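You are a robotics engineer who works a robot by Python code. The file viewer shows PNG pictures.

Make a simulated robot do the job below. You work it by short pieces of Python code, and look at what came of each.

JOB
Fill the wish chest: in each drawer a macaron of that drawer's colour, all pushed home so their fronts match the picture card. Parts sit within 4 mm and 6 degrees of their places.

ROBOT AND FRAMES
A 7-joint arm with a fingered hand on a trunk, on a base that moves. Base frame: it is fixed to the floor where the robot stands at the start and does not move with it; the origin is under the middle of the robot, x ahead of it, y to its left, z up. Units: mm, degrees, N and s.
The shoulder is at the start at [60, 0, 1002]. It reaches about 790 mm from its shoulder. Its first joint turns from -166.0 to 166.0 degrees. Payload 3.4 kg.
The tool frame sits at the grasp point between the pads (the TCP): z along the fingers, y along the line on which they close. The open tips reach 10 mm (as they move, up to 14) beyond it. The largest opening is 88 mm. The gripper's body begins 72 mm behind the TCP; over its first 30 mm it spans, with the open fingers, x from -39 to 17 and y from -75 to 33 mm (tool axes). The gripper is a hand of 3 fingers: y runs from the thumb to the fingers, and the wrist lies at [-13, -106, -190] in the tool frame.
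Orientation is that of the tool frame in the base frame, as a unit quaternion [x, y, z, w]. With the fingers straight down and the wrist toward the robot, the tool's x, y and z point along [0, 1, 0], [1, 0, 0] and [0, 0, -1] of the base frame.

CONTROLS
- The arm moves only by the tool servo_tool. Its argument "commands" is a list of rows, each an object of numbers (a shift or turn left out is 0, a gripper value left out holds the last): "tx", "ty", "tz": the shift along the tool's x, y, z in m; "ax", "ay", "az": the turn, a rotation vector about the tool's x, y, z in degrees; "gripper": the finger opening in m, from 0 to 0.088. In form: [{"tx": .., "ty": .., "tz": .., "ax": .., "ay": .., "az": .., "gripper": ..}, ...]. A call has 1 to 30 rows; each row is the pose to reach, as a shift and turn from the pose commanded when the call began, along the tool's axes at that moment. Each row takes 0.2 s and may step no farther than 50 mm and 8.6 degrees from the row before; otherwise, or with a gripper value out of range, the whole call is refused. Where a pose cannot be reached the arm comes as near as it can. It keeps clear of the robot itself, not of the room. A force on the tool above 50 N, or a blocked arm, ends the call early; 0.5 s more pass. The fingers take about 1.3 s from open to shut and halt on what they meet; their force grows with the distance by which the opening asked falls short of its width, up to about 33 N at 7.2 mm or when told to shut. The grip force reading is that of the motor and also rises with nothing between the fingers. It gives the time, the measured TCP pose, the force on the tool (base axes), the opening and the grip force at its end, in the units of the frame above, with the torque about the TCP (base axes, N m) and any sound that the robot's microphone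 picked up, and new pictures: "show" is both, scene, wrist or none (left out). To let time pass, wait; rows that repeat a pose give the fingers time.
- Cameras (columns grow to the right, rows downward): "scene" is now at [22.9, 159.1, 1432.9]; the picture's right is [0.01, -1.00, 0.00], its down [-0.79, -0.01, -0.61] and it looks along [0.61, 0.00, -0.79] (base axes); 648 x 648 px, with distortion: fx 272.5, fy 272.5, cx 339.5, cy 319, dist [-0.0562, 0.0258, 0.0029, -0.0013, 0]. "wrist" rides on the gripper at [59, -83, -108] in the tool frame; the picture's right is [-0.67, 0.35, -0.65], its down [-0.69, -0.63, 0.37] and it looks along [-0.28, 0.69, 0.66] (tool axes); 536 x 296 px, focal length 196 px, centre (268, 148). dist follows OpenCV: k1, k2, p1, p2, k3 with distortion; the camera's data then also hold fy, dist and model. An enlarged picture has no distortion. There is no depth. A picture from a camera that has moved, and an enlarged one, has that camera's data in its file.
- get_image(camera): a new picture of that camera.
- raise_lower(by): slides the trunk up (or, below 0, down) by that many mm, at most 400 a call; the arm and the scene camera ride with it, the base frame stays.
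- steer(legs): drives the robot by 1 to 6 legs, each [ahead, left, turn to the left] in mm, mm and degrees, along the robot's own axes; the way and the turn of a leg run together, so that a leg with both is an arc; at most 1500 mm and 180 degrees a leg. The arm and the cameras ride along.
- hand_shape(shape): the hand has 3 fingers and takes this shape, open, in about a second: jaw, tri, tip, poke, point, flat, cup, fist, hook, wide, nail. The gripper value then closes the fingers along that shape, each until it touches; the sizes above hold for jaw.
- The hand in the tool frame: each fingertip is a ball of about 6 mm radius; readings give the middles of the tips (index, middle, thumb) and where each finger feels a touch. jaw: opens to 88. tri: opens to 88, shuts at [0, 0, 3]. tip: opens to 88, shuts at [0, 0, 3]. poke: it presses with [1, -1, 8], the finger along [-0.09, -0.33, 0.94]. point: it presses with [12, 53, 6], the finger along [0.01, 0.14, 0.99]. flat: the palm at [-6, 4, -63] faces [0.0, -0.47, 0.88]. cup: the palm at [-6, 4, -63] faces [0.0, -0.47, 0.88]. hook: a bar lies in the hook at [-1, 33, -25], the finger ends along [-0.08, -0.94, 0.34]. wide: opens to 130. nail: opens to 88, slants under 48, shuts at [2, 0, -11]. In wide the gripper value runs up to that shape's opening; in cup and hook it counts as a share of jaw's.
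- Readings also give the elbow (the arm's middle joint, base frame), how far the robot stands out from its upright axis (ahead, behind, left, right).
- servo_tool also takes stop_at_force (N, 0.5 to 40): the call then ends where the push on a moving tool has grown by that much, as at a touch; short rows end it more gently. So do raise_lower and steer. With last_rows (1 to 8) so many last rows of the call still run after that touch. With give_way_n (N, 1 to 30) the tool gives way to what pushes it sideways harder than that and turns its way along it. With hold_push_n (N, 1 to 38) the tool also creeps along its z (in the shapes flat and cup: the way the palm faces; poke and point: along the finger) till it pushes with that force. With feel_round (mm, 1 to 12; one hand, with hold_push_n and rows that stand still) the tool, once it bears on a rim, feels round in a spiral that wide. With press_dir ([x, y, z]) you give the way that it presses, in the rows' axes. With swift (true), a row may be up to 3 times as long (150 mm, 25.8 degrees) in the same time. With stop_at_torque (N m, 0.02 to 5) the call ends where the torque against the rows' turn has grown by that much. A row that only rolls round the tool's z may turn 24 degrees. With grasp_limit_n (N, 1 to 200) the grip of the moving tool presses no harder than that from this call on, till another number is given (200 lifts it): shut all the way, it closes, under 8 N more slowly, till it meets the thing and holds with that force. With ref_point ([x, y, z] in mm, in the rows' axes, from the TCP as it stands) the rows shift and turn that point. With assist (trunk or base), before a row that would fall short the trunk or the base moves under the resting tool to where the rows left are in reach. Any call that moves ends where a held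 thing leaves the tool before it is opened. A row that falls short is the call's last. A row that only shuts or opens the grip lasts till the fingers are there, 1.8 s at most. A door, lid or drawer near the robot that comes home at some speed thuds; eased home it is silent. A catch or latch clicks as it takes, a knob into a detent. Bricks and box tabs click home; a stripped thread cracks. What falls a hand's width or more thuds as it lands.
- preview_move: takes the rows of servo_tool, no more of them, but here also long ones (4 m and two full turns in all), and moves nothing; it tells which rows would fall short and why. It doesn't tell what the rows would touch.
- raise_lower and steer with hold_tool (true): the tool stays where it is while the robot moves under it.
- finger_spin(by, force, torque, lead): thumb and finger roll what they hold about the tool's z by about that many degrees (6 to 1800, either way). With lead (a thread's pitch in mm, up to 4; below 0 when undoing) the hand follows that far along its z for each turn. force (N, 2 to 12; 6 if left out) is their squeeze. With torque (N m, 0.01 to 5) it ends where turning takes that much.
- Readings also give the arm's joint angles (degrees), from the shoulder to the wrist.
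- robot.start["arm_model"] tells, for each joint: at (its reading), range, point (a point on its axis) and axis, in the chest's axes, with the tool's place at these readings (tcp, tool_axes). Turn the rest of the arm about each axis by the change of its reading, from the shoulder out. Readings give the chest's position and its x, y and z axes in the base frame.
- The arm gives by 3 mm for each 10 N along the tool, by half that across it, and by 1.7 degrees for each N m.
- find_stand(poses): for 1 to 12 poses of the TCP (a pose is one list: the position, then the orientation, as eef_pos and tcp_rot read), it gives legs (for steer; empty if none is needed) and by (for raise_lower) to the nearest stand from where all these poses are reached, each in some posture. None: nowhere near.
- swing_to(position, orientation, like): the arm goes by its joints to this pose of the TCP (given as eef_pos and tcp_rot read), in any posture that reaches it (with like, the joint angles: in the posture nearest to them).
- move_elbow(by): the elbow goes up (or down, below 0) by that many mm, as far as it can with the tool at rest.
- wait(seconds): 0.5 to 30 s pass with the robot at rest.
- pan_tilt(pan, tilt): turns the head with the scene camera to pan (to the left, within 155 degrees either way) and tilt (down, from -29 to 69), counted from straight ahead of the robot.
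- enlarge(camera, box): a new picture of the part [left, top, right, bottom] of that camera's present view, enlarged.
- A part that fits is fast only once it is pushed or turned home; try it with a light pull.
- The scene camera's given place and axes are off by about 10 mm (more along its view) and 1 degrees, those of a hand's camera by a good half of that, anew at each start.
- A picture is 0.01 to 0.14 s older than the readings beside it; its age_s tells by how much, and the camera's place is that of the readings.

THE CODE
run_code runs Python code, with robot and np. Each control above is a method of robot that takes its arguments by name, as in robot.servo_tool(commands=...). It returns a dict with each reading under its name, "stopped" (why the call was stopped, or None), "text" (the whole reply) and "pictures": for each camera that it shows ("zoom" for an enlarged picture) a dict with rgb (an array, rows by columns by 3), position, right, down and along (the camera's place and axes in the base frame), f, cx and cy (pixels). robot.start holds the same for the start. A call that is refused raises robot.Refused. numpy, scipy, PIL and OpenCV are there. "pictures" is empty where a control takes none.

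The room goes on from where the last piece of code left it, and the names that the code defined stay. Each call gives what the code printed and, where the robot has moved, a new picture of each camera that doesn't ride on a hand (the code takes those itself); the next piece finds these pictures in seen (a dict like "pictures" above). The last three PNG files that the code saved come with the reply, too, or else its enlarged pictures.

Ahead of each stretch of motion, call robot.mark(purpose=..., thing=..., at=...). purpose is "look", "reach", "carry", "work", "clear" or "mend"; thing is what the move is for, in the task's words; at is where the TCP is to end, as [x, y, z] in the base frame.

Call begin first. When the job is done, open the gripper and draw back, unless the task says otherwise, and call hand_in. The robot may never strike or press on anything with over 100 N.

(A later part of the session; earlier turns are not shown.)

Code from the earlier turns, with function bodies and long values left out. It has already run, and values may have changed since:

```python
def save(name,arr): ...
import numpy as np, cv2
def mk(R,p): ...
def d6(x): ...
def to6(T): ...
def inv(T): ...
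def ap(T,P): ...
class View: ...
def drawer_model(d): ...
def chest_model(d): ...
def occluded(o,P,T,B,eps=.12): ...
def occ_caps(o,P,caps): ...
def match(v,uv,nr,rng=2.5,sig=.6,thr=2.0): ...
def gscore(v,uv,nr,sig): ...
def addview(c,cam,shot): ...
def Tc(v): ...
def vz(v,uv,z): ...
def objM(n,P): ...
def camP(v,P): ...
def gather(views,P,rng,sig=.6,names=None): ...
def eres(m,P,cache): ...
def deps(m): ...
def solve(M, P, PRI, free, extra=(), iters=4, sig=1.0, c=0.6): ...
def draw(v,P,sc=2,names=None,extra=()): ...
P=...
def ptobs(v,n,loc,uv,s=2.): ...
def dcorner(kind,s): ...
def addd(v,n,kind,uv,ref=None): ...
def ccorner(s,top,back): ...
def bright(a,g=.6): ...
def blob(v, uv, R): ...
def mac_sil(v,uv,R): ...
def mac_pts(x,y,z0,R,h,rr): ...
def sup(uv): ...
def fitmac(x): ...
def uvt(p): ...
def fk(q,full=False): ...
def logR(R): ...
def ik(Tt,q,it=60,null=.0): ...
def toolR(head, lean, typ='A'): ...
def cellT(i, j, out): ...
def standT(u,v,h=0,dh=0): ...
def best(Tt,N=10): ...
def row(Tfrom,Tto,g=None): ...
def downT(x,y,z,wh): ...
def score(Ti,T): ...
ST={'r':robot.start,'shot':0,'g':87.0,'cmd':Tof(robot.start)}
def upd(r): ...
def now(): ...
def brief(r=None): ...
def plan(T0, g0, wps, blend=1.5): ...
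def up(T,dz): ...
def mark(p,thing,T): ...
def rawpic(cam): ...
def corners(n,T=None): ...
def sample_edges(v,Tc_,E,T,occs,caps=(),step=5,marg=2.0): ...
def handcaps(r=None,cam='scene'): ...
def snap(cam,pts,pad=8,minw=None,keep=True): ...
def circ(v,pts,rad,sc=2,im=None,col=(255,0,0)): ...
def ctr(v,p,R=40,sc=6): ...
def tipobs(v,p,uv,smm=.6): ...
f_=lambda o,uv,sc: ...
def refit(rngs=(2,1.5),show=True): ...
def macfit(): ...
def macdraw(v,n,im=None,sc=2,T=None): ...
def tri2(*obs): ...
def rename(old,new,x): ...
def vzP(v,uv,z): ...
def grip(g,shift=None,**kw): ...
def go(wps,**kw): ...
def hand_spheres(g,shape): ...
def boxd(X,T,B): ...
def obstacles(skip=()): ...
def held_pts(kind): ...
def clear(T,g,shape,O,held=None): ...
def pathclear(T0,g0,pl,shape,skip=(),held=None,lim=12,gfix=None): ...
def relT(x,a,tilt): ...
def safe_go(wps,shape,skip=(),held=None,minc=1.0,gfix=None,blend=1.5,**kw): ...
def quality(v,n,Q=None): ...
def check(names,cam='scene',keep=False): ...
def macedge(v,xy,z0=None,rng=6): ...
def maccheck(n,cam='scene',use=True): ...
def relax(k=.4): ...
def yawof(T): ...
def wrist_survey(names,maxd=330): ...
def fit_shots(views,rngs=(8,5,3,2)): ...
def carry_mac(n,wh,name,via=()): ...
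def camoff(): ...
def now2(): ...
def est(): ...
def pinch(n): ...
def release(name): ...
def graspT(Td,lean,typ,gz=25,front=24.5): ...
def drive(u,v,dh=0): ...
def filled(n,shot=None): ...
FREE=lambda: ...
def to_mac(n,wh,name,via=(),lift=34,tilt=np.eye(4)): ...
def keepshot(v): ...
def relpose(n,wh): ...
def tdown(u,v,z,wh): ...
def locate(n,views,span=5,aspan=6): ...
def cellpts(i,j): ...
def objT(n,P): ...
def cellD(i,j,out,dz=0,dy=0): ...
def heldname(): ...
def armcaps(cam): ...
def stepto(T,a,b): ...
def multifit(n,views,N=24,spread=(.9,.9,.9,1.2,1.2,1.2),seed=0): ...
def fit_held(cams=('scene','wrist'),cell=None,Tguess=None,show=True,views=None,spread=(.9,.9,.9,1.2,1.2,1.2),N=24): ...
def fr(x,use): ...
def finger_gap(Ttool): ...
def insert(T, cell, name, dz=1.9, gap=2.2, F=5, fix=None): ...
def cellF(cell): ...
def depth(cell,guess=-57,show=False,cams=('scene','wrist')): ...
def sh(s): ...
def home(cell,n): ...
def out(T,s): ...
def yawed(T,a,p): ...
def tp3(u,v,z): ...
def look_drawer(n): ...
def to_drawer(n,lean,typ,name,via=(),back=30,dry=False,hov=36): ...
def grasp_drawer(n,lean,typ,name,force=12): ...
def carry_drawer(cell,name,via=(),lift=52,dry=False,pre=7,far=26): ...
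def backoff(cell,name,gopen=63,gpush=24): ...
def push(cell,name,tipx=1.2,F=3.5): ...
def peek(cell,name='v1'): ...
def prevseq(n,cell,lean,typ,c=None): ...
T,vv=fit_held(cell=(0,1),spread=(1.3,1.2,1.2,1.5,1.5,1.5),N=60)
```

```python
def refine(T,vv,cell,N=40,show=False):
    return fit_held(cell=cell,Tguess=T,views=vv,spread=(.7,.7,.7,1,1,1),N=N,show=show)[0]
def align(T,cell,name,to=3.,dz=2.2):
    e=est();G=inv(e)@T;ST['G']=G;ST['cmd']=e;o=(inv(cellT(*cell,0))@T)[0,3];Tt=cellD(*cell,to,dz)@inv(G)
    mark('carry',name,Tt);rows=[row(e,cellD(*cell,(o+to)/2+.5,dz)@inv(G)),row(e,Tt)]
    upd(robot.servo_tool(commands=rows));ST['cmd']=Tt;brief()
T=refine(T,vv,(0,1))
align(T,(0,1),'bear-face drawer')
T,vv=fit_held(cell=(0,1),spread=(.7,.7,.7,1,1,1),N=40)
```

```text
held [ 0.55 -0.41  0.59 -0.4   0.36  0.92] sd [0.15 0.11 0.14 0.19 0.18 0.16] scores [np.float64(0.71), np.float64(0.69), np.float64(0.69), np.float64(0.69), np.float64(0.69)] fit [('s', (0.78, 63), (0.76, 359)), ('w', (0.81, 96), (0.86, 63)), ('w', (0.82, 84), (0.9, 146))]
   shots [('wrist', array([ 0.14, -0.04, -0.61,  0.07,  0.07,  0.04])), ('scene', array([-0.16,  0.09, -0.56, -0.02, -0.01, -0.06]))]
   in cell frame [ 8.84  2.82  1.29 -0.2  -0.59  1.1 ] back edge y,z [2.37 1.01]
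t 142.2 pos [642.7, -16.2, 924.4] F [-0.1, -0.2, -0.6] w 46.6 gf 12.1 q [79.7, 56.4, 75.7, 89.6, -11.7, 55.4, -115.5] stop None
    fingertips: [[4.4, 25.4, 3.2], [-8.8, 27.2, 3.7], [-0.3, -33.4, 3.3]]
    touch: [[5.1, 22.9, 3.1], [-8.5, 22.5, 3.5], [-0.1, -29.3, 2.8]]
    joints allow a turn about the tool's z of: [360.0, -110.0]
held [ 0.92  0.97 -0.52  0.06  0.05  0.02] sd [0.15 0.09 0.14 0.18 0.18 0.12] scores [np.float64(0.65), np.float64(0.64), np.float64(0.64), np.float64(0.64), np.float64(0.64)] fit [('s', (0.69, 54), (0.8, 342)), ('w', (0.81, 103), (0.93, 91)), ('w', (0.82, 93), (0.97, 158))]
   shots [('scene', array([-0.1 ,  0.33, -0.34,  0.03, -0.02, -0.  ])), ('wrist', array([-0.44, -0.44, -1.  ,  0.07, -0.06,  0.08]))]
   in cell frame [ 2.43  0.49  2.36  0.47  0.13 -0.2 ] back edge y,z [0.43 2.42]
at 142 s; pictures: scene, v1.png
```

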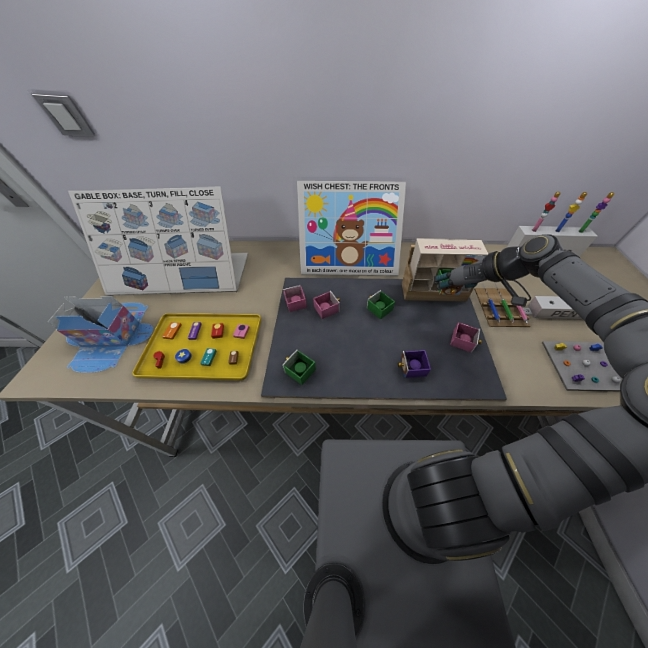

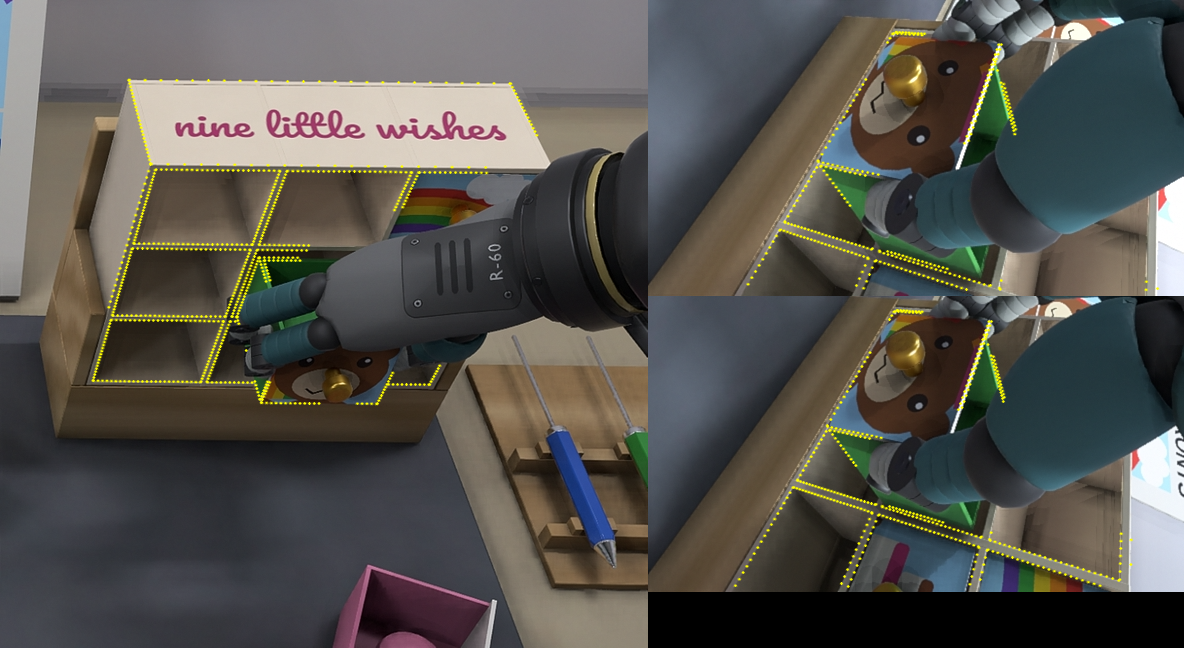

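```python
def insert(T,cell,name,dz=2.0,gap=2.0,F=5):
    e=est();G=inv(e)@T;ST['G']=G;ST['cmd']=e;out0=(inv(cellT(*cell,0))@T)[0,3]
    tool=lambda o:cellD(*cell,o,dz)@inv(G)
    o1=-30-(finger_gap(tool(-30))-gap);print('insert to',round(o1,1))
    a=max(out0-1.5,min(out0,2.));os_=[a,a-2.5]+list(np.linspace(a-2.5,o1,int(np.ceil((a-2.5-o1)/4.8))+1)[1:])
    cl=pathclear(e,52,[(tool(o1),52)],'jaw',gfix=52);print(cl);assert all(v[0]>1 for v in cl.values())
    rows=[row(e,tool(o)) for o in os_];mark('work',name,tool(o1))
    pv=robot.preview_move(commands=rows)['text'];assert 'every row is in reach' in pv,pv
    r=upd(robot.servo_tool(commands=rows,stop_at_force=F));brief()
    ST['cmd']=est() if r['stopped'] else tool(o1)
    X=to6(inv(cellT(*cell,0))@est()@G);print('drawer by the readings',X);return (not r['stopped']) and X[0]<-24
def finish(cell,name):
    o=to6(inv(cellT(*cell,0))@est()@ST['G'])[0]
    backoff(cell,name);peek(cell,'v1')
    T,vv=fit_held(cell=cell,Tguess=cellD(*cell,o),spread=(1,.4,1,.4,3,.8),show=False)
    X=to6(inv(cellT(*cell,0))@T)
    if X[0]<-23 and abs(X[4])<9 and max(quality(v,heldname())[0] for v in vv)>.6:
        push(cell,name);peek(cell,'v2')
if insert(T,(0,1),'bear-face drawer'): finish((0,1),'bear-face drawer')
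else: peek((0,1))
```

```text
insert to -27.9
{'chest': (3.6, 'f', 0)}
t 145.0 pos [672.3, -8.1, 923.9] F [0.6, 0.6, -0.5] w 45.9 gf 12.1 q [72.1, 59.1, 72.8, 80.6, -12.6, 57.7, -114.8] stop None
    fingertips: [[4.4, 25.4, 3.2], [-8.8, 27.2, 3.7], [-0.9, -32.7, 2.3]]
    touch: [[4.7, 22.7, 3.4], [-10.3, 22.5, 3.7], [-1.8, -28.9, 2.8]]
    joints allow a turn about the tool's z of: [360.0, -100.0]
drawer by the readings [-27.84   1.04   1.81   0.01   0.19  -0.08]
front 28.2 tip 9.3 back by 28.9
{'in_cake': (10.1, 'f', 0), 'chest': (4.7, 'f', 0)}
t 148.5 pos [643.2, -17.5, 924.9] F [-0.9, 0.4, -0.1] w 23.6 gf 0.1 q [79.4, 56.7, 75.5, 88.7, -11.3, 56.0, -115.8] stop None
    fingertips: [[4.8, 17.7, 2.8], [-8.7, 18.2, 2.4], [-0.6, -18.5, 2.8]]
    joints allow a turn about the tool's z of: [360.0, -110.0]
tips in cell frame [ 51.84 -19.89  22.14  40.37 -20.18  29.28  47.93  16.39  24.96]
held [0.21 0.04 0.08 0.27 7.37 1.01] sd [0.19 0.14 0.16 0.14 0.3  0.19] scores [np.float64(0.44), np.float64(0.37), np.float64(0.36), np.float64(0.32), np.float64(0.31)] fit [('s', (0.42, 43), (0.81, 366)), ('w', (0.48, 88), (0.92, 212)), ('w', (0.51, 70), (0.95, 207))]
   shots [('scene', array([-0.19,  0.26, -0.36,  0.01, -0.02, -0.02])), ('wrist', array([ 0.49,  0.88, -0.64,  0.03, -0.09,  0.02]))]
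   in cell frame [-27.63   0.04   0.08   0.27   7.37   1.01] back edge y,z [-0.5   3.38]
at 149 s; pictures: scene, v1.png
```

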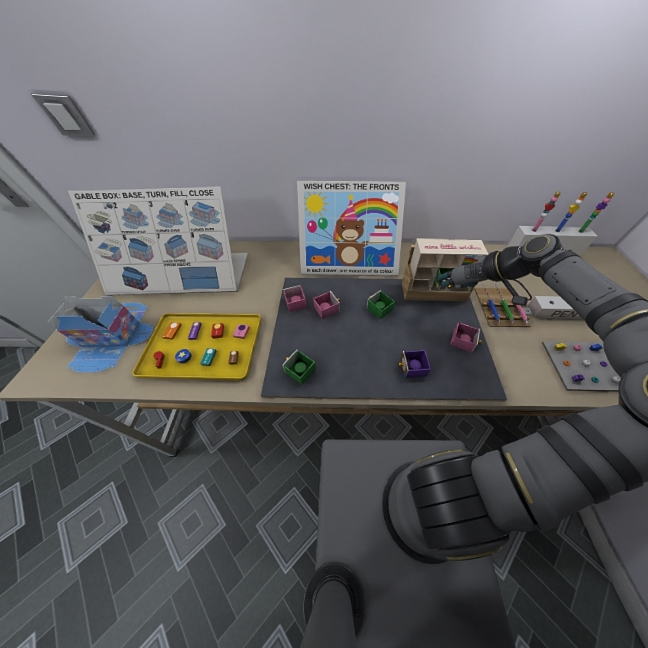

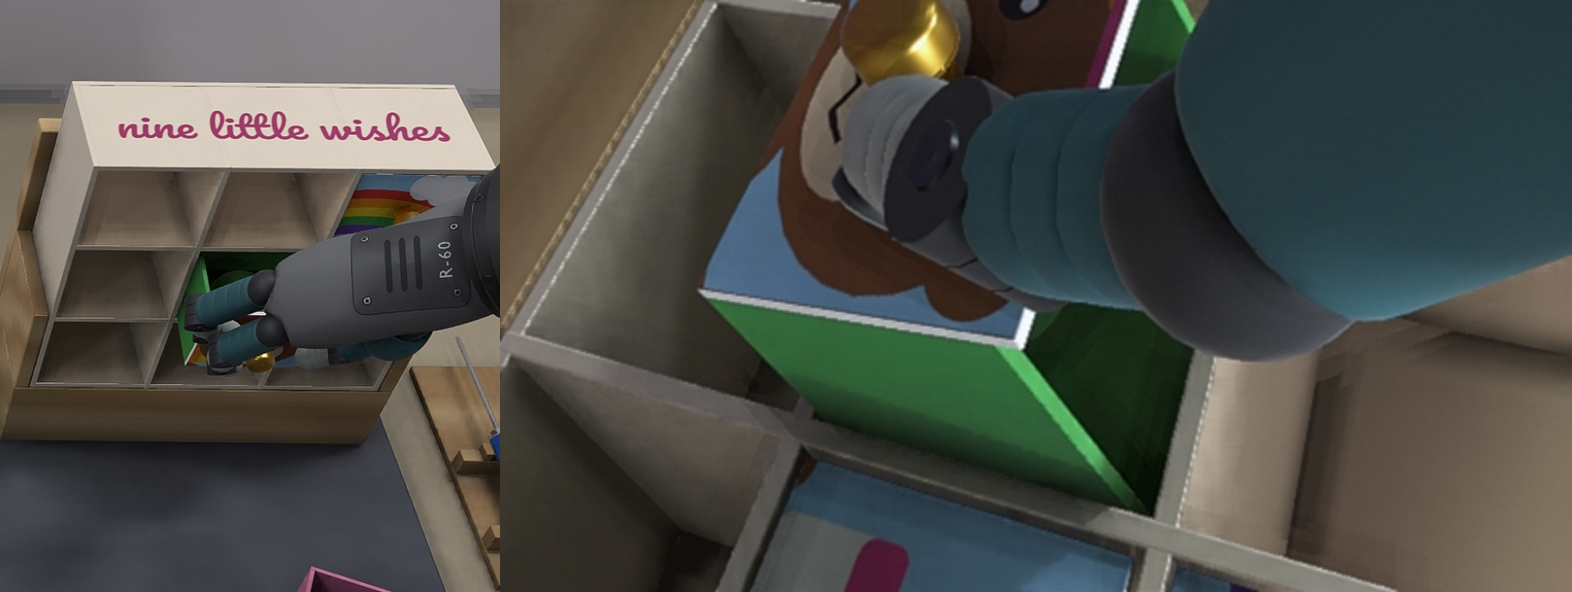

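```python
def tilted(cell,o,a):
    return cellF(cell)@d6([0,0,0,0,a,0])@d6([o+26.93,0,0,0,0,0])
T,vv=fit_held(cell=(0,1),Tguess=tilted((0,1),-27.5,9.5),spread=(1,.5,.5,.4,1.2,.8),N=40)
print(to6(inv(cellF((0,1)))@T),ap(inv(cellF((0,1)))@T,[[29,0,0],[29,0,30],[29,0,40],[-27,0,37.3]]))
```

```text
held [-0.69 -0.03  0.06  0.07  0.3  -0.01] sd [0.14 0.11 0.14 0.12 0.23 0.14] scores [np.float64(0.83), np.float64(0.83), np.float64(0.83), np.float64(0.83), np.float64(0.83)] fit [('s', (0.8, 45), (0.81, 366)), ('w', (0.9, 87), (0.93, 202)), ('w', (0.91, 70), (0.94, 207))]
   shots [('scene', array([-0.2 ,  0.18, -0.38,  0.01, -0.02, -0.01])), ('wrist', array([ 0.44,  0.8 , -0.72,  0.02, -0.07,  0.  ]))]
   in cell frame [-28.16  -0.03   0.27   0.06   9.8   -0.02] back edge y,z [-0.04  4.58]
[-1.23 -0.03  0.27  0.06  9.8  -0.02] [[ 27.34  -0.03  -4.67]
 [ 32.45  -0.07  24.9 ]
 [ 34.15  -0.08  34.75]
 [-21.49  -0.06  41.62]]
at 149 s; pictures: v1.png
```

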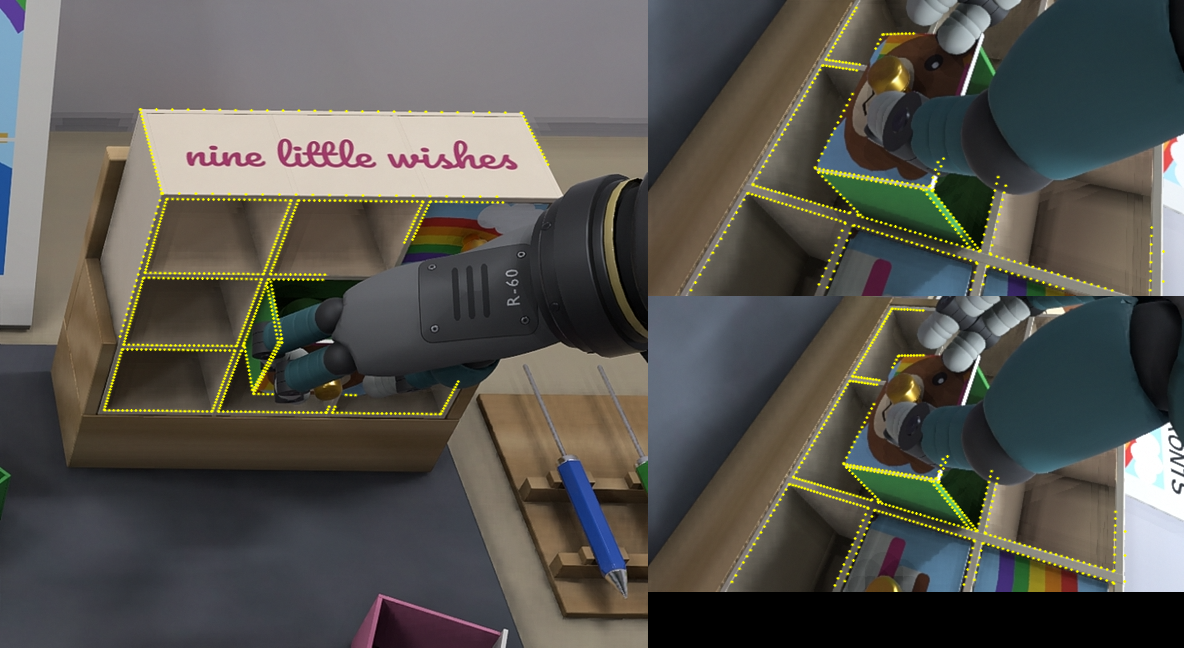

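```python
def push(cell,name,tipx=1.2,F=3.5,sag=None,zt=28.3):
    e=est();Fc=cellF(cell);tp_=ap(inv(Fc)@e,ST['r']['fingertips']);t0=tp_[tp_[:,0].argmin()];y=t0[1]-(tp_[:2,1].mean()+tp_[2,1])/2
    pts=[];x=t0[0]
    if sag is not None:
        front=sag;pts=[(min(x,front+11.8),y,zt-2.2),(front+11,y,zt-4.2),(front+8.5,y,zt-2),(front+6,y,zt+.3),(front+3,y,zt+.3)];x=front+3
    n=int(np.ceil((x-tipx-6)/4.9));pts+=[(a,y,zt) for a in list(np.linspace(x,tipx+6,n+1)[1:])+[tipx+3.5,tipx+2,tipx+1,tipx,tipx]]
    def pose(p): T=e.copy();T[:3,3]+=Fc[:3,:3]@(np.array(p)-t0);return T
    cl=pathclear(e,ST['g'],[(pose((tipx+5,y,zt)),ST['g'])],'jaw');print(cl);assert all(v[0]>0.5 for v in cl.values())
    mark('work',name,pose(pts[-1]));r=upd(robot.servo_tool(commands=[row(e,pose(p)) for p in pts],stop_at_force=F));brief()
    ST['cmd']=est() if r['stopped'] else pose(pts[-1])
    print('tips in cell frame',ap(inv(Fc)@est(),ST['r']['fingertips']).ravel(),'push',np.array(r['ft_force'])@objT('chest',P)[:3,0])
push((0,1),'bear-face drawer',sag=27.7);peek((0,1),'v1')
```

```text
{'chest': (1.8, 'f', 0)}
t 151.9 pos [679.1, -9.1, 923.1] F [-2.4, -1.1, -1.4] w 23.1 gf 0.1 q [70.1, 59.8, 72.0, 77.7, -12.6, 58.8, -115.0] stop stopped in row 14: the force on the tool changed by as much as was asked; the commanded pose now lies on the row's line, as far along as the tool got
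    fingertips: [[4.8, 17.7, 2.8], [-9.5, 17.0, 2.6], [-0.6, -18.5, 2.8]]
    touch: [-, [-13.4, 15.4, 10.0], -]
    joints allow a turn about the tool's z of: [360.0, -90.0]
    stopped in row 14: the force on the tool changed by as much as was asked; the commanded pose now lies on the row's line, as far along as the tool got
tips in cell frame [ 15.08 -17.96  21.07   2.84 -17.05  28.45  11.13  18.31  23.93] push 2.615567165554627
at 152 s; pictures: scene, v1.png
```

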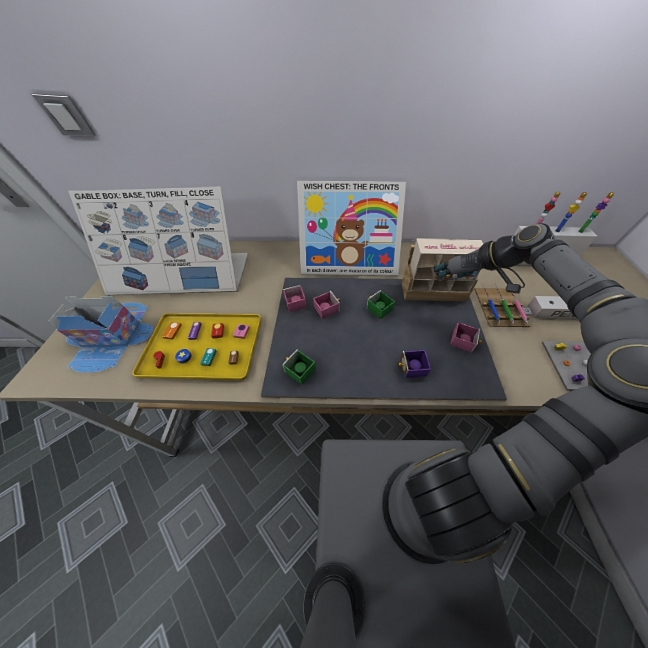

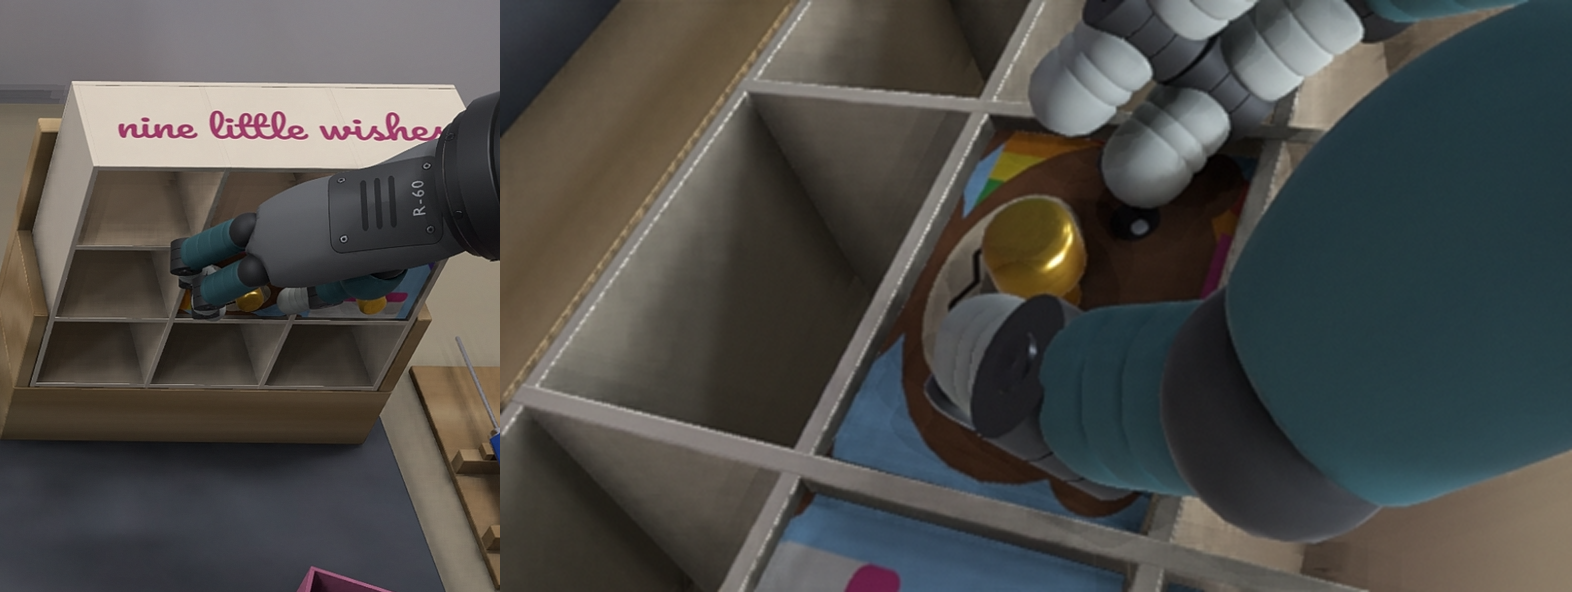

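```python
home((0,1),'face')
def graspT(Td,lean,typ,gz=None,front=25.8):
    gz=(25 if typ=='A' else 27) if gz is None else gz
    R=toolR(0,lean,typ);tipsx=(np.array([[5.3,0,3.4],[-9.2,0,3.4]])@R.T)[:,0]
    return Td@mk(R,[front-tipsx.max(),0,gz])
prevseq('pink2+',(0,2),36,'B')
vs=snap('scene',corners('pink2+'),keep=False);keepshot(vs);locate('pink2+',[vs],span=3.75);P['d_pink2+']+=[.4,.5,0]
to_drawer('pink2+',36,'B','hat drawer',dry=True)
```

```text
pink2+ 36 B every row is in reach
fingertips at the last pose, as now bent (base frame): [[696.0, -23.0, 971.0], [685.0, -25.0, 963.0], [681.0, 11.0, 968.0]]
pink2+ moved [-3.56 -1.05  0.63] [(0.99, 162)]
16 rows {'pink2+': (15.0, 'f', 12), 'in_face': (22.9, 'f', 0), 'chest': (18.6, 'f', 1)}
16 rows; every row is in reach
fingertips at the last pose, as now bent (base frame): [[582.0, 301.0, 873.0], [589.0, 293.0, 865.0], [560.0, 272.0, 870.0]]
at 152 s; pictures: scene, 420_zoom.png
```

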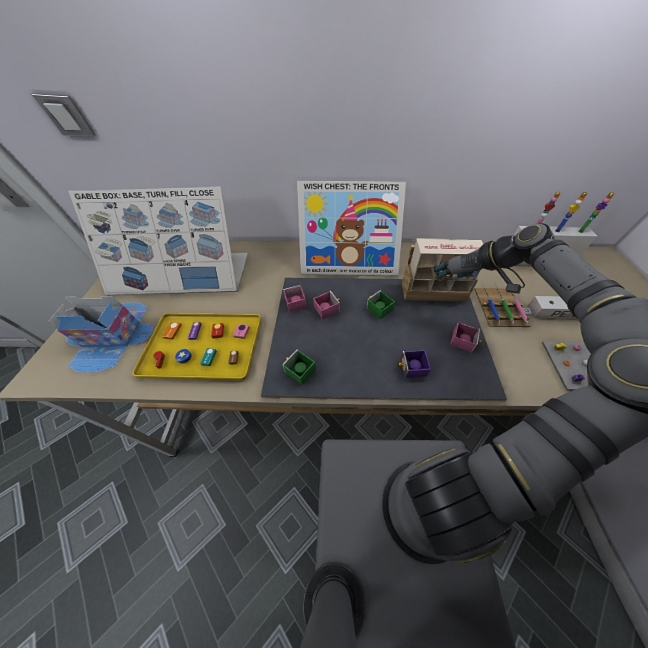

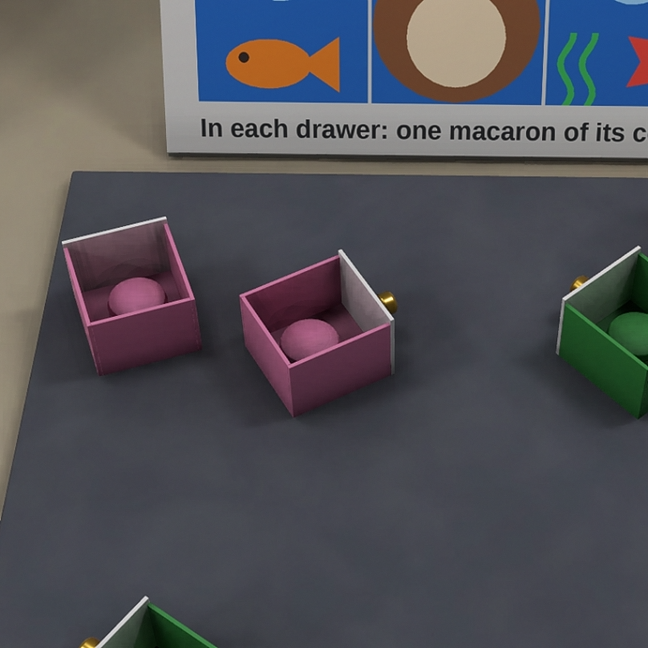

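```python
def look_drawer(n):
    vs=snap('scene',corners(n),keep=False);vw=snap('wrist',corners(n),pad=3,keep=False);vs.caps+=armcaps('scene');keepshot(vs);keepshot(vw)
    x0=P['d_'+n].copy();locate(n,[vw],span=2.5,aspan=4)
    if np.linalg.norm((P['d_'+n]-x0)[:2])<2: P['d_'+n]=(P['d_'+n]+x0)/2
    save('v1',np.hstack([draw(vs,P,1)[28:620,124:524],draw(vw,P,2)]))
to_drawer('pink2+',36,'B','hat drawer');print('elbow',ST['r']['elbow'])
look_drawer('pink2+')
```

```text
16 rows {'pink2+': (15.0, 'f', 12), 'in_face': (22.9, 'f', 0), 'chest': (18.6, 'f', 1)}
16 rows; err [ 0.03  0.33 -0.15  0.1  -0.02  0.14]  vs tracked [ 0.07  0.27  0.24  0.01  0.05 -0.16]
t 155.6 pos [573.9, 284.6, 872.5] F [-0.1, -0.3, -0.2] w 73.4 gf 0.1 q [33.4, 52.8, 52.0, 87.7, 13.5, 34.3, -30.9] stop None
    fingertips: [[5.0, 41.0, 4.4], [-9.2, 42.0, 3.2], [-0.2, -41.9, 3.2]]
    joints allow a turn about the tool's z of: [110.0, -70.0]
elbow [375.0, -65.4, 1143.4]
pink2+ moved [1.62 1.73 0.12] [(0.85, 187)]
at 156 s; pictures: scene, v1.png
```

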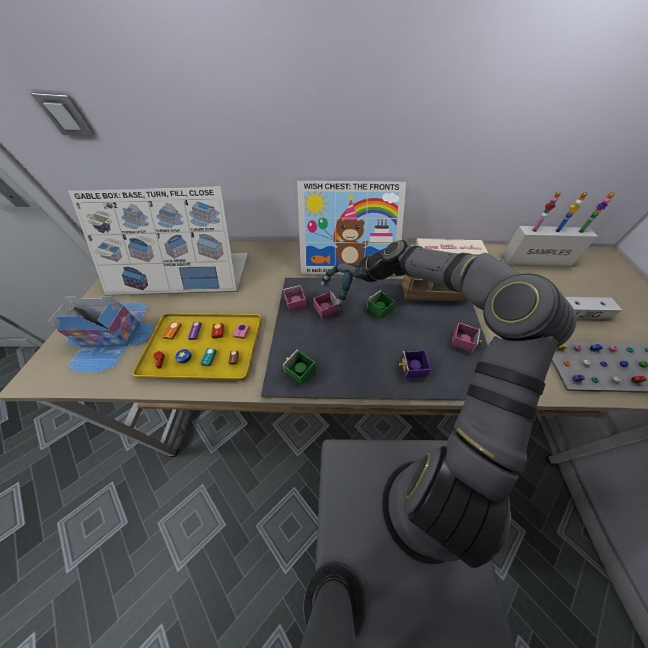

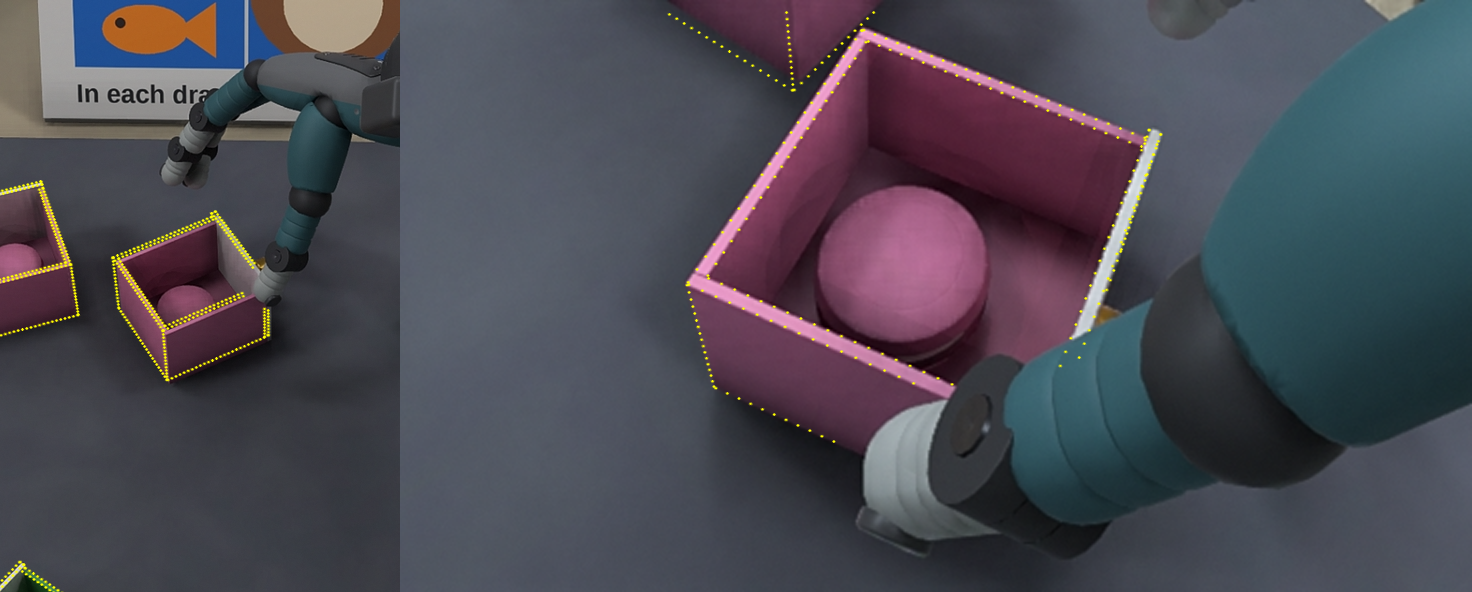

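```python
P['d_pink2+']-=np.array([.6,.6,0])
def regrip_fit():
    t=np.array(ST['r']['fingertips']);G=ST['G'].copy();G[1,3]=((t[0,1]+t[1,1])/2+t[2,1])/2*.8;ST['G']=G
    T,vv=fit_held(cams=('wrist',),spread=(1,1,.7,.8,.8,1.2),N=30,show=False)
    k=('shot','wrist',ST['shot']);q=quality(vv[0],heldname())
    if q[0]>.7: ST['G']=inv(now2())@T
    print('drawer in tool',to6(inv(graspT(np.eye(4),ST['lean'],ST['typ'])@ST['G']) ),q);save('v1',draw(vv[0],P,2,names=[heldname()]))
grasp_drawer('pink2+',36,'B','hat drawer');regrip_fit()
carry_drawer((0,2),'hat drawer',dry=True)
```

```text
{'pink2+': (5.6, 'f', 3), 'table': (11.8, 'f', 3)}
err [ 1.56 -0.7  -0.66 -0.24 -0.03 -0.01]
t 158.3 pos [573.8, 285.5, 838.1] F [0.1, -0.1, 0.1] w 46.4 gf 12.0 q [32.5, 57.6, 50.8, 87.3, 12.6, 31.3, -33.7] stop None
    mean force: [-0.04, -0.07, 0.14]
    fingertips: [[5.4, 28.1, 3.0], [-9.9, 27.1, 3.1], [1.0, -31.6, 3.4]]
    touch: [[4.6, 24.1, 3.8], [-9.7, 23.0, 3.0], [0.8, -28.2, 1.5]]
    joints allow a turn about the tool's z of: [120.0, -70.0]
held [-0.39  1.27  0.23 -1.2   0.48 -3.81] sd [0.76 0.72 0.66 0.19 0.28 0.2 ] scores [np.float64(0.8), np.float64(0.67), np.float64(0.64), np.float64(0.4), np.float64(0.36)] fit [('w', (0.89, 174), (0, 0))]
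   shots [('wrist', array([-0.  ,  0.02, -0.01, -0.  , -0.  , -0.  ]))]
drawer in tool [ 0.07  0.88  1.07  1.39 -0.41  3.8 ] (0.89, 174)
21 rows {'in_rain': (9.9, 'o', 20), 'in_cake': (12.1, 'o', 20), 'in_face': (11.2, 'o', 20), 'chest': (7.0, 'o', 20)}
21 rows; every row is in reach
fingertips at the last pose, as now bent (base frame): [[655.0, -47.0, 974.0], [644.0, -51.0, 965.0], [631.0, 8.0, 970.0]]
at 158 s; pictures: scene, v1.png
```

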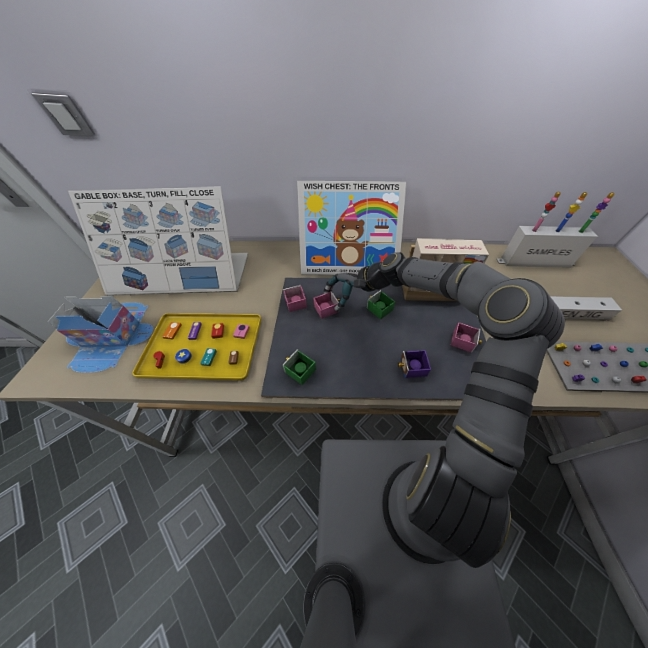

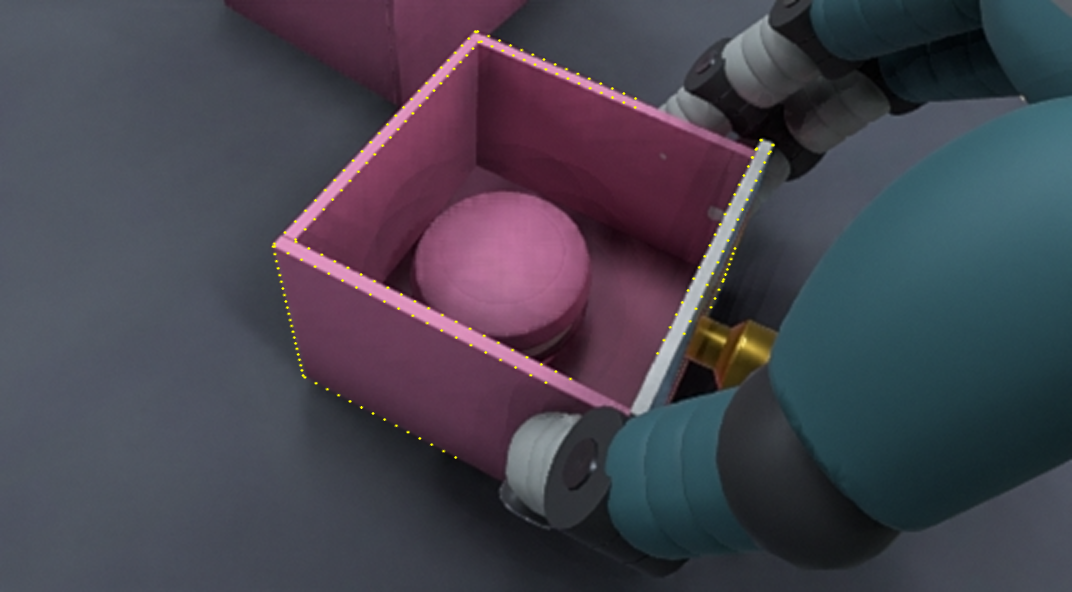

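```python
relax(.6)
carry_drawer((0,2),'hat drawer',pre=6);print('elbow',ST['r']['elbow'])
T,vv=fit_held(cell=(0,2),spread=(1,1,1,1.2,1.2,1.5),N=50)
```

```text
21 rows {'in_rain': (9.0, 'o', 20), 'in_cake': (11.4, 'o', 20), 'in_face': (10.4, 'o', 20), 'chest': (6.0, 'o', 20)}
21 rows; err [ 0.29  0.65 -1.54 -0.06  0.52  0.13]  vs tracked [-0.49 -0.55  1.54  0.19 -0.51 -0.04]
t 163.5 pos [641.3, -21.1, 971.3] F [-0.7, -0.9, -0.3] w 44.0 gf 12.0 q [34.3, 6.8, 30.4, 116.8, 110.5, -38.6, -36.7] stop None
    fingertips: [[5.0, 26.5, 2.6], [-8.9, 25.5, 4.0], [0.1, -33.3, 2.0]]
    touch: [[4.8, 22.8, 3.5], [-9.2, 23.4, 4.3], [0.3, -29.0, 2.2]]
    joints allow a turn about the tool's z of: [280.0, -30.0]
elbow [221.5, -33.5, 1256.4]
held [ 0.29 -1.31  0.56 -0.2   0.33  1.18] sd [0.17 0.12 0.2  0.13 0.21 0.13] scores [np.float64(0.84), np.float64(0.84), np.float64(0.84), np.float64(0.84), np.float64(0.83)] fit [('s', (0, 0), (0.99, 75)), ('w', (0.85, 178), (0.77, 173)), ('w', (0.93, 107), (0.68, 257))]
   shots [('scene', array([-0.08, -0.04, -0.11,  0.02, -0.03,  0.07])), ('wrist', array([-0.61, -0.18,  0.23, -0.11,  0.05, -0.15]))]
   in cell frame [ 6.87 -1.96  1.53 -0.32 -0.12  1.27] back edge y,z [-2.45  1.48]
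at 164 s; pictures: scene, v1.png
```

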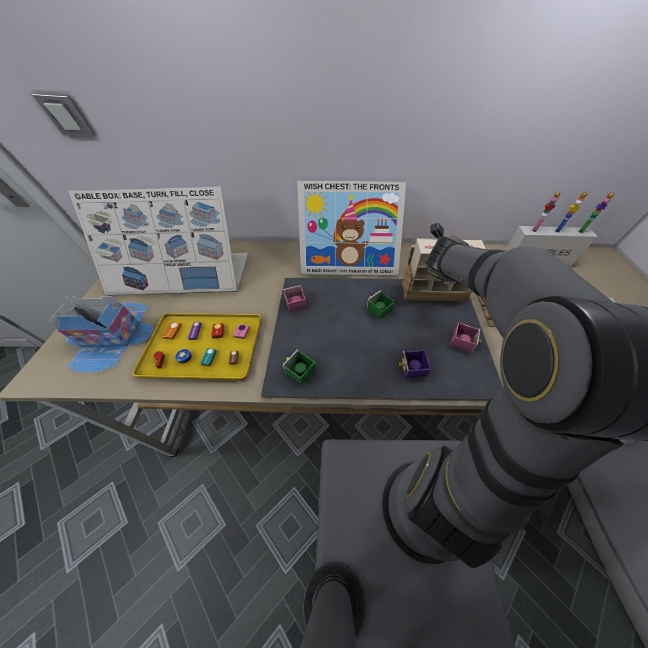

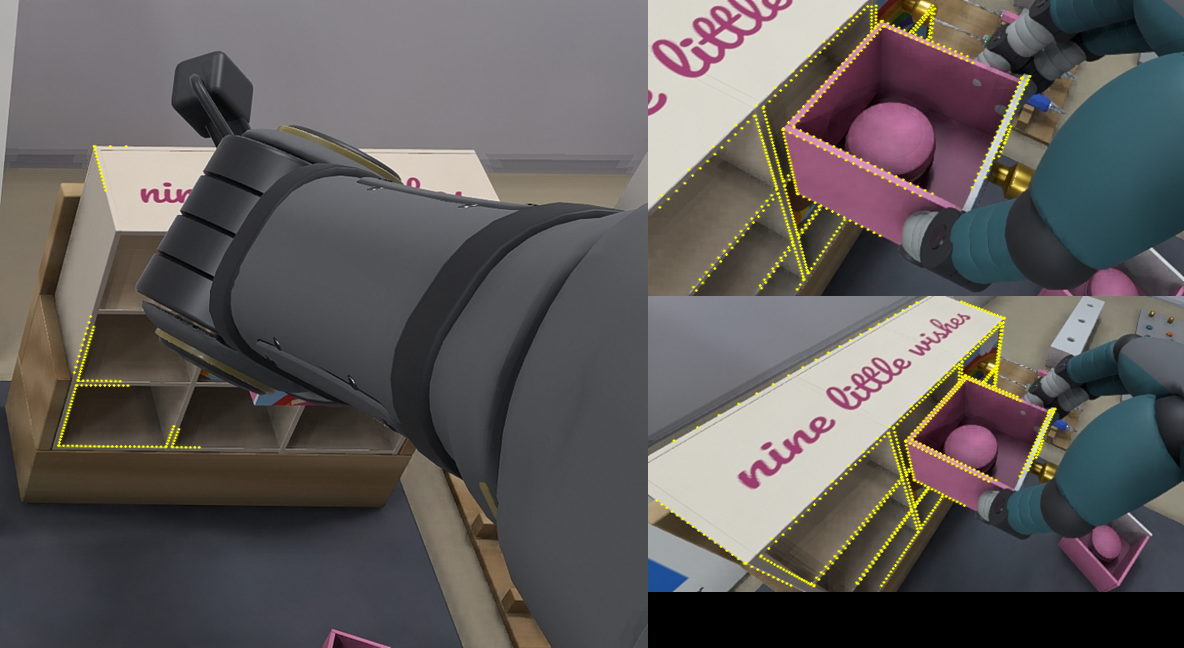

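```python
n=heldname()
save('v1',draw(vv[1],P,4,names=['chest',n])[0:1184,0:1400]);save('v2',draw(vv[2],P,3,names=['chest',n]))
```

```text
at 164 s; pictures: v1.png, v2.png
```

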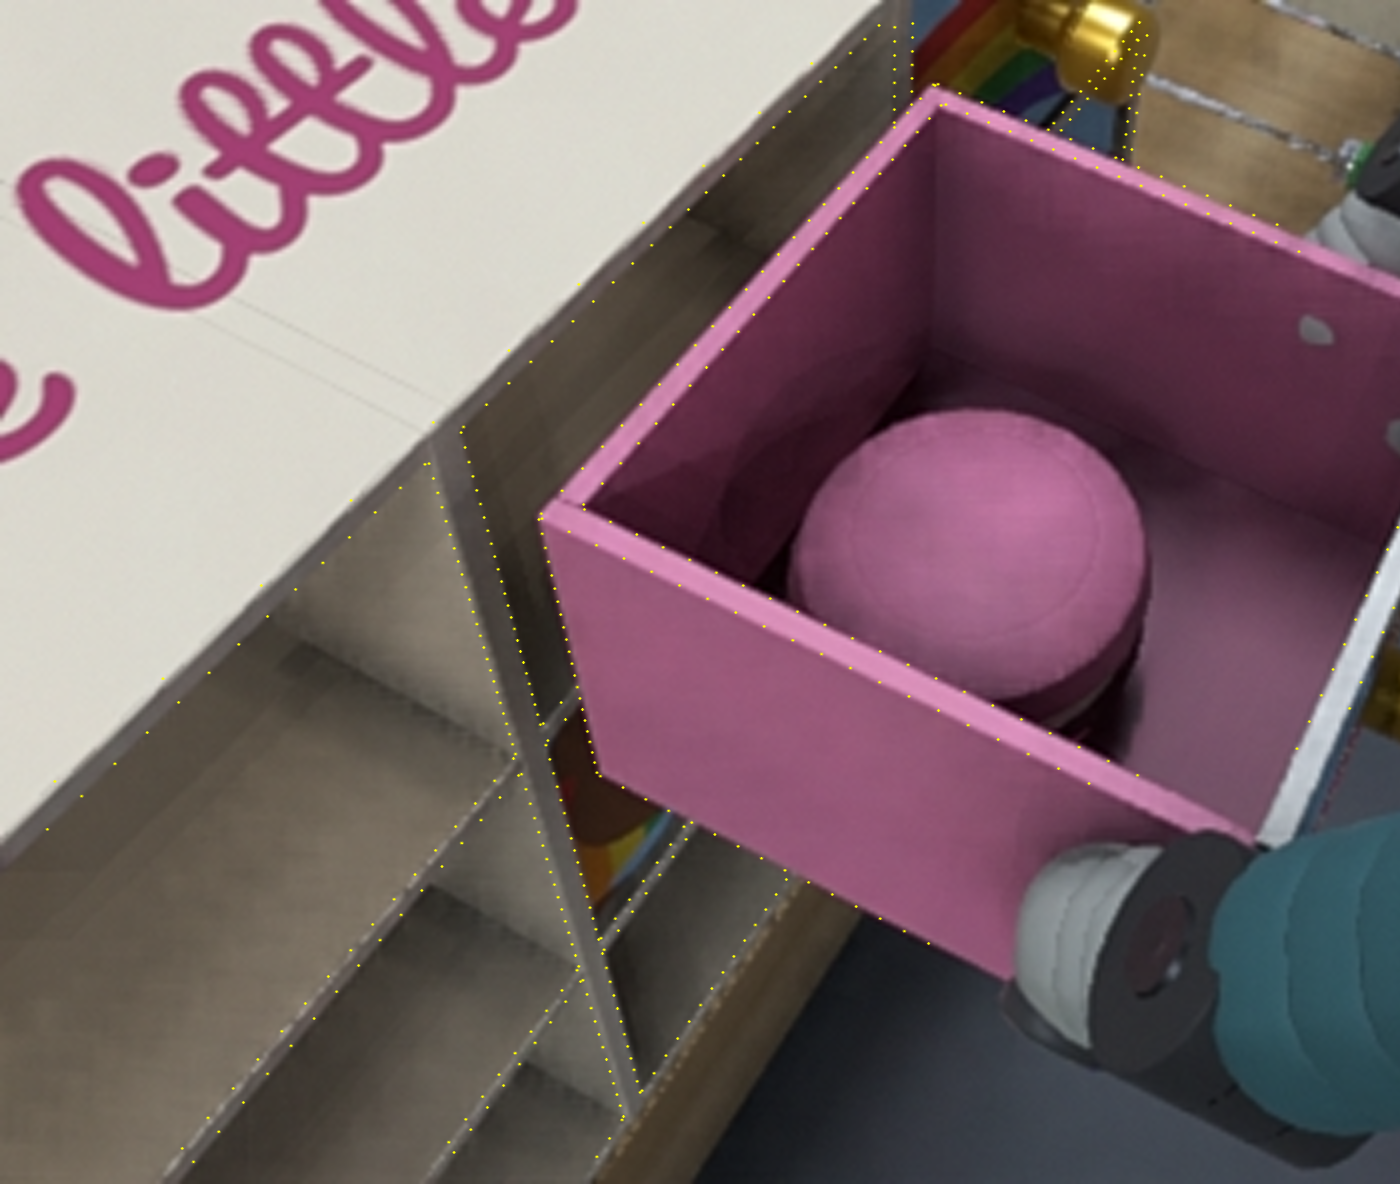

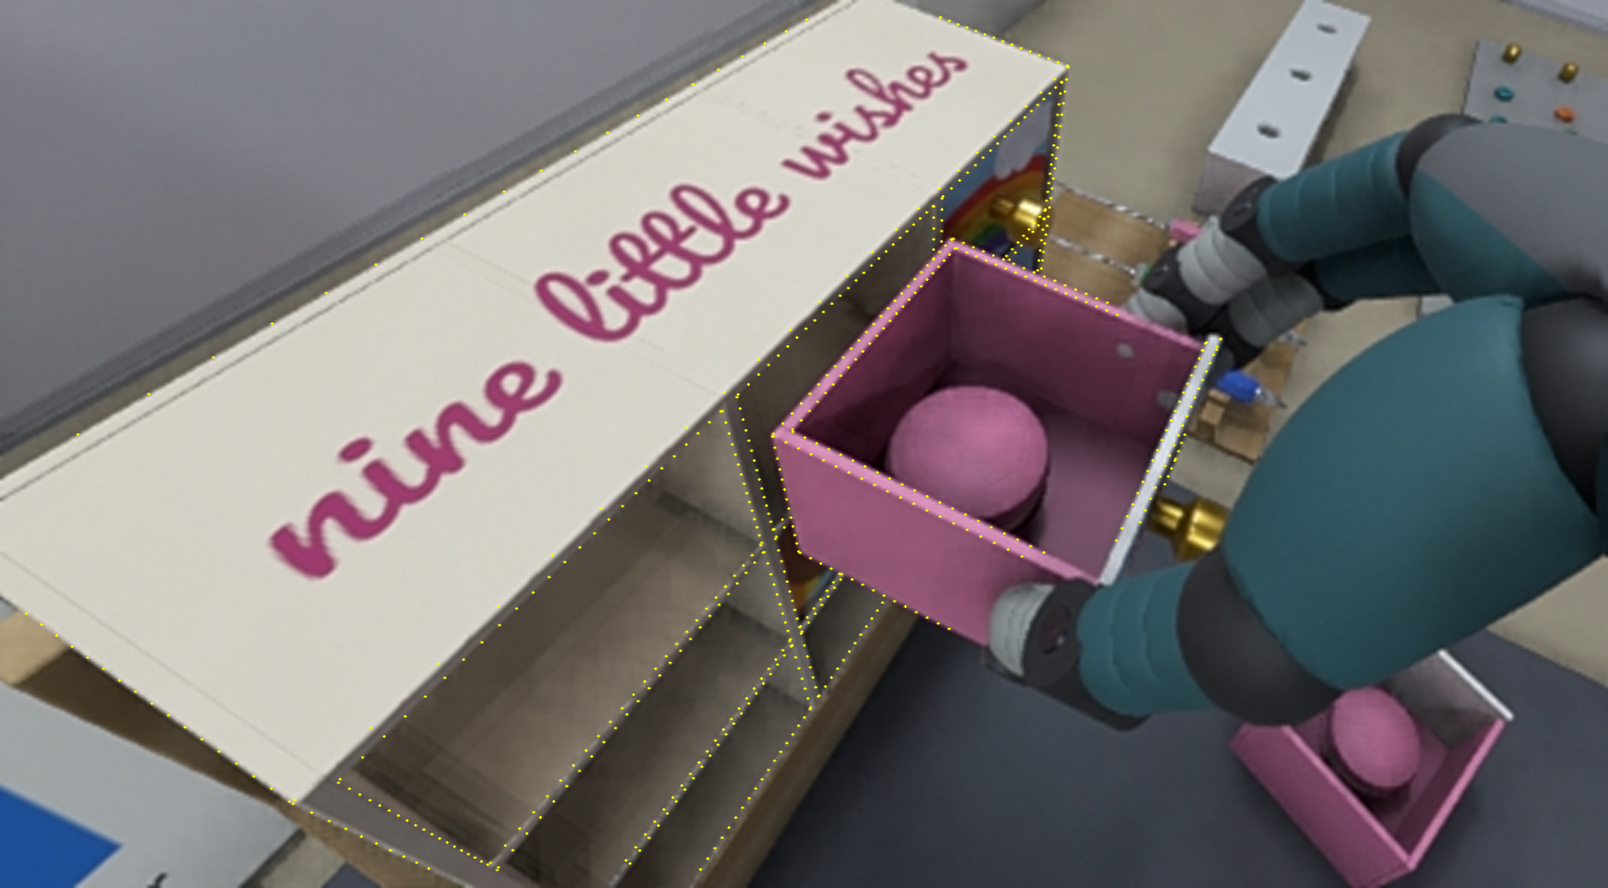

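```python
def backedge(T,cell): return ap(inv(cellT(*cell,0))@T,[-26.9,0,18.6])[1:]-[0,18.6]
align(T,(0,2),'hat drawer')
T,vv=fit_held(cell=(0,2),spread=(.7,.7,.7,1,1,1),N=40)
ok=False
if abs(backedge(T,(0,2))[0])<1.4:
    ok=insert(T,(0,2),'hat drawer',gap=1.5);peek((0,2),'v2')
```

```text
t 164.8 pos [646.3, -20.7, 973.9] F [0.1, 0.1, -0.2] w 44.0 gf 11.6 q [33.5, 8.3, 30.4, 115.5, 109.0, -40.7, -34.6] stop None
    fingertips: [[5.0, 26.5, 2.6], [-8.9, 25.5, 4.0], [0.1, -33.3, 2.0]]
    touch: [[5.5, 23.6, 2.8], [-8.7, 23.4, 3.9], [0.5, -29.0, 2.1]]
    joints allow a turn about the tool's z of: [280.0, -40.0]
held [-0.97  0.94 -1.62 -0.03  1.47  0.5 ] sd [0.14 0.12 0.18 0.13 0.18 0.13] scores [np.float64(0.85), np.float64(0.85), np.float64(0.85), np.float64(0.85), np.float64(0.84)] fit [('s', (0, 0), (0.99, 67)), ('w', (0.9, 174), (0.76, 159)), ('w', (0.96, 109), (0.7, 241))]
   shots [('scene', array([-0.08, -0.  , -0.09,  0.01, -0.03,  0.06])), ('wrist', array([ 0.13, -0.54,  0.73, -0.05,  0.1 , -0.04]))]
   in cell frame [0.31 0.34 1.83 0.13 1.91 0.41] back edge y,z [0.11 2.72]
insert to -31.7
{'in_rain': (3.3, 'f', 0), 'chest': (2.0, 'f', 0)}
t 167.0 pos [677.0, -12.2, 972.6] F [-0.9, -0.2, -0.9] w 44.0 gf 11.9 q [31.6, 16.2, 30.6, 105.5, 110.7, -45.5, -40.1] stop None
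    fingertips: [[5.0, 26.5, 2.6], [-8.9, 25.5, 4.0], [0.1, -33.3, 2.0]]
    touch: [[4.9, 23.1, 3.2], [-9.1, 22.5, 3.5], [-0.4, -28.8, 1.3]]
    joints allow a turn about the tool's z of: [270.0, -40.0]
drawer by the readings [-30.84   1.31  -0.19  -0.33  -0.3    0.39]
at 167 s; pictures: scene, v1.png, v2.png
```

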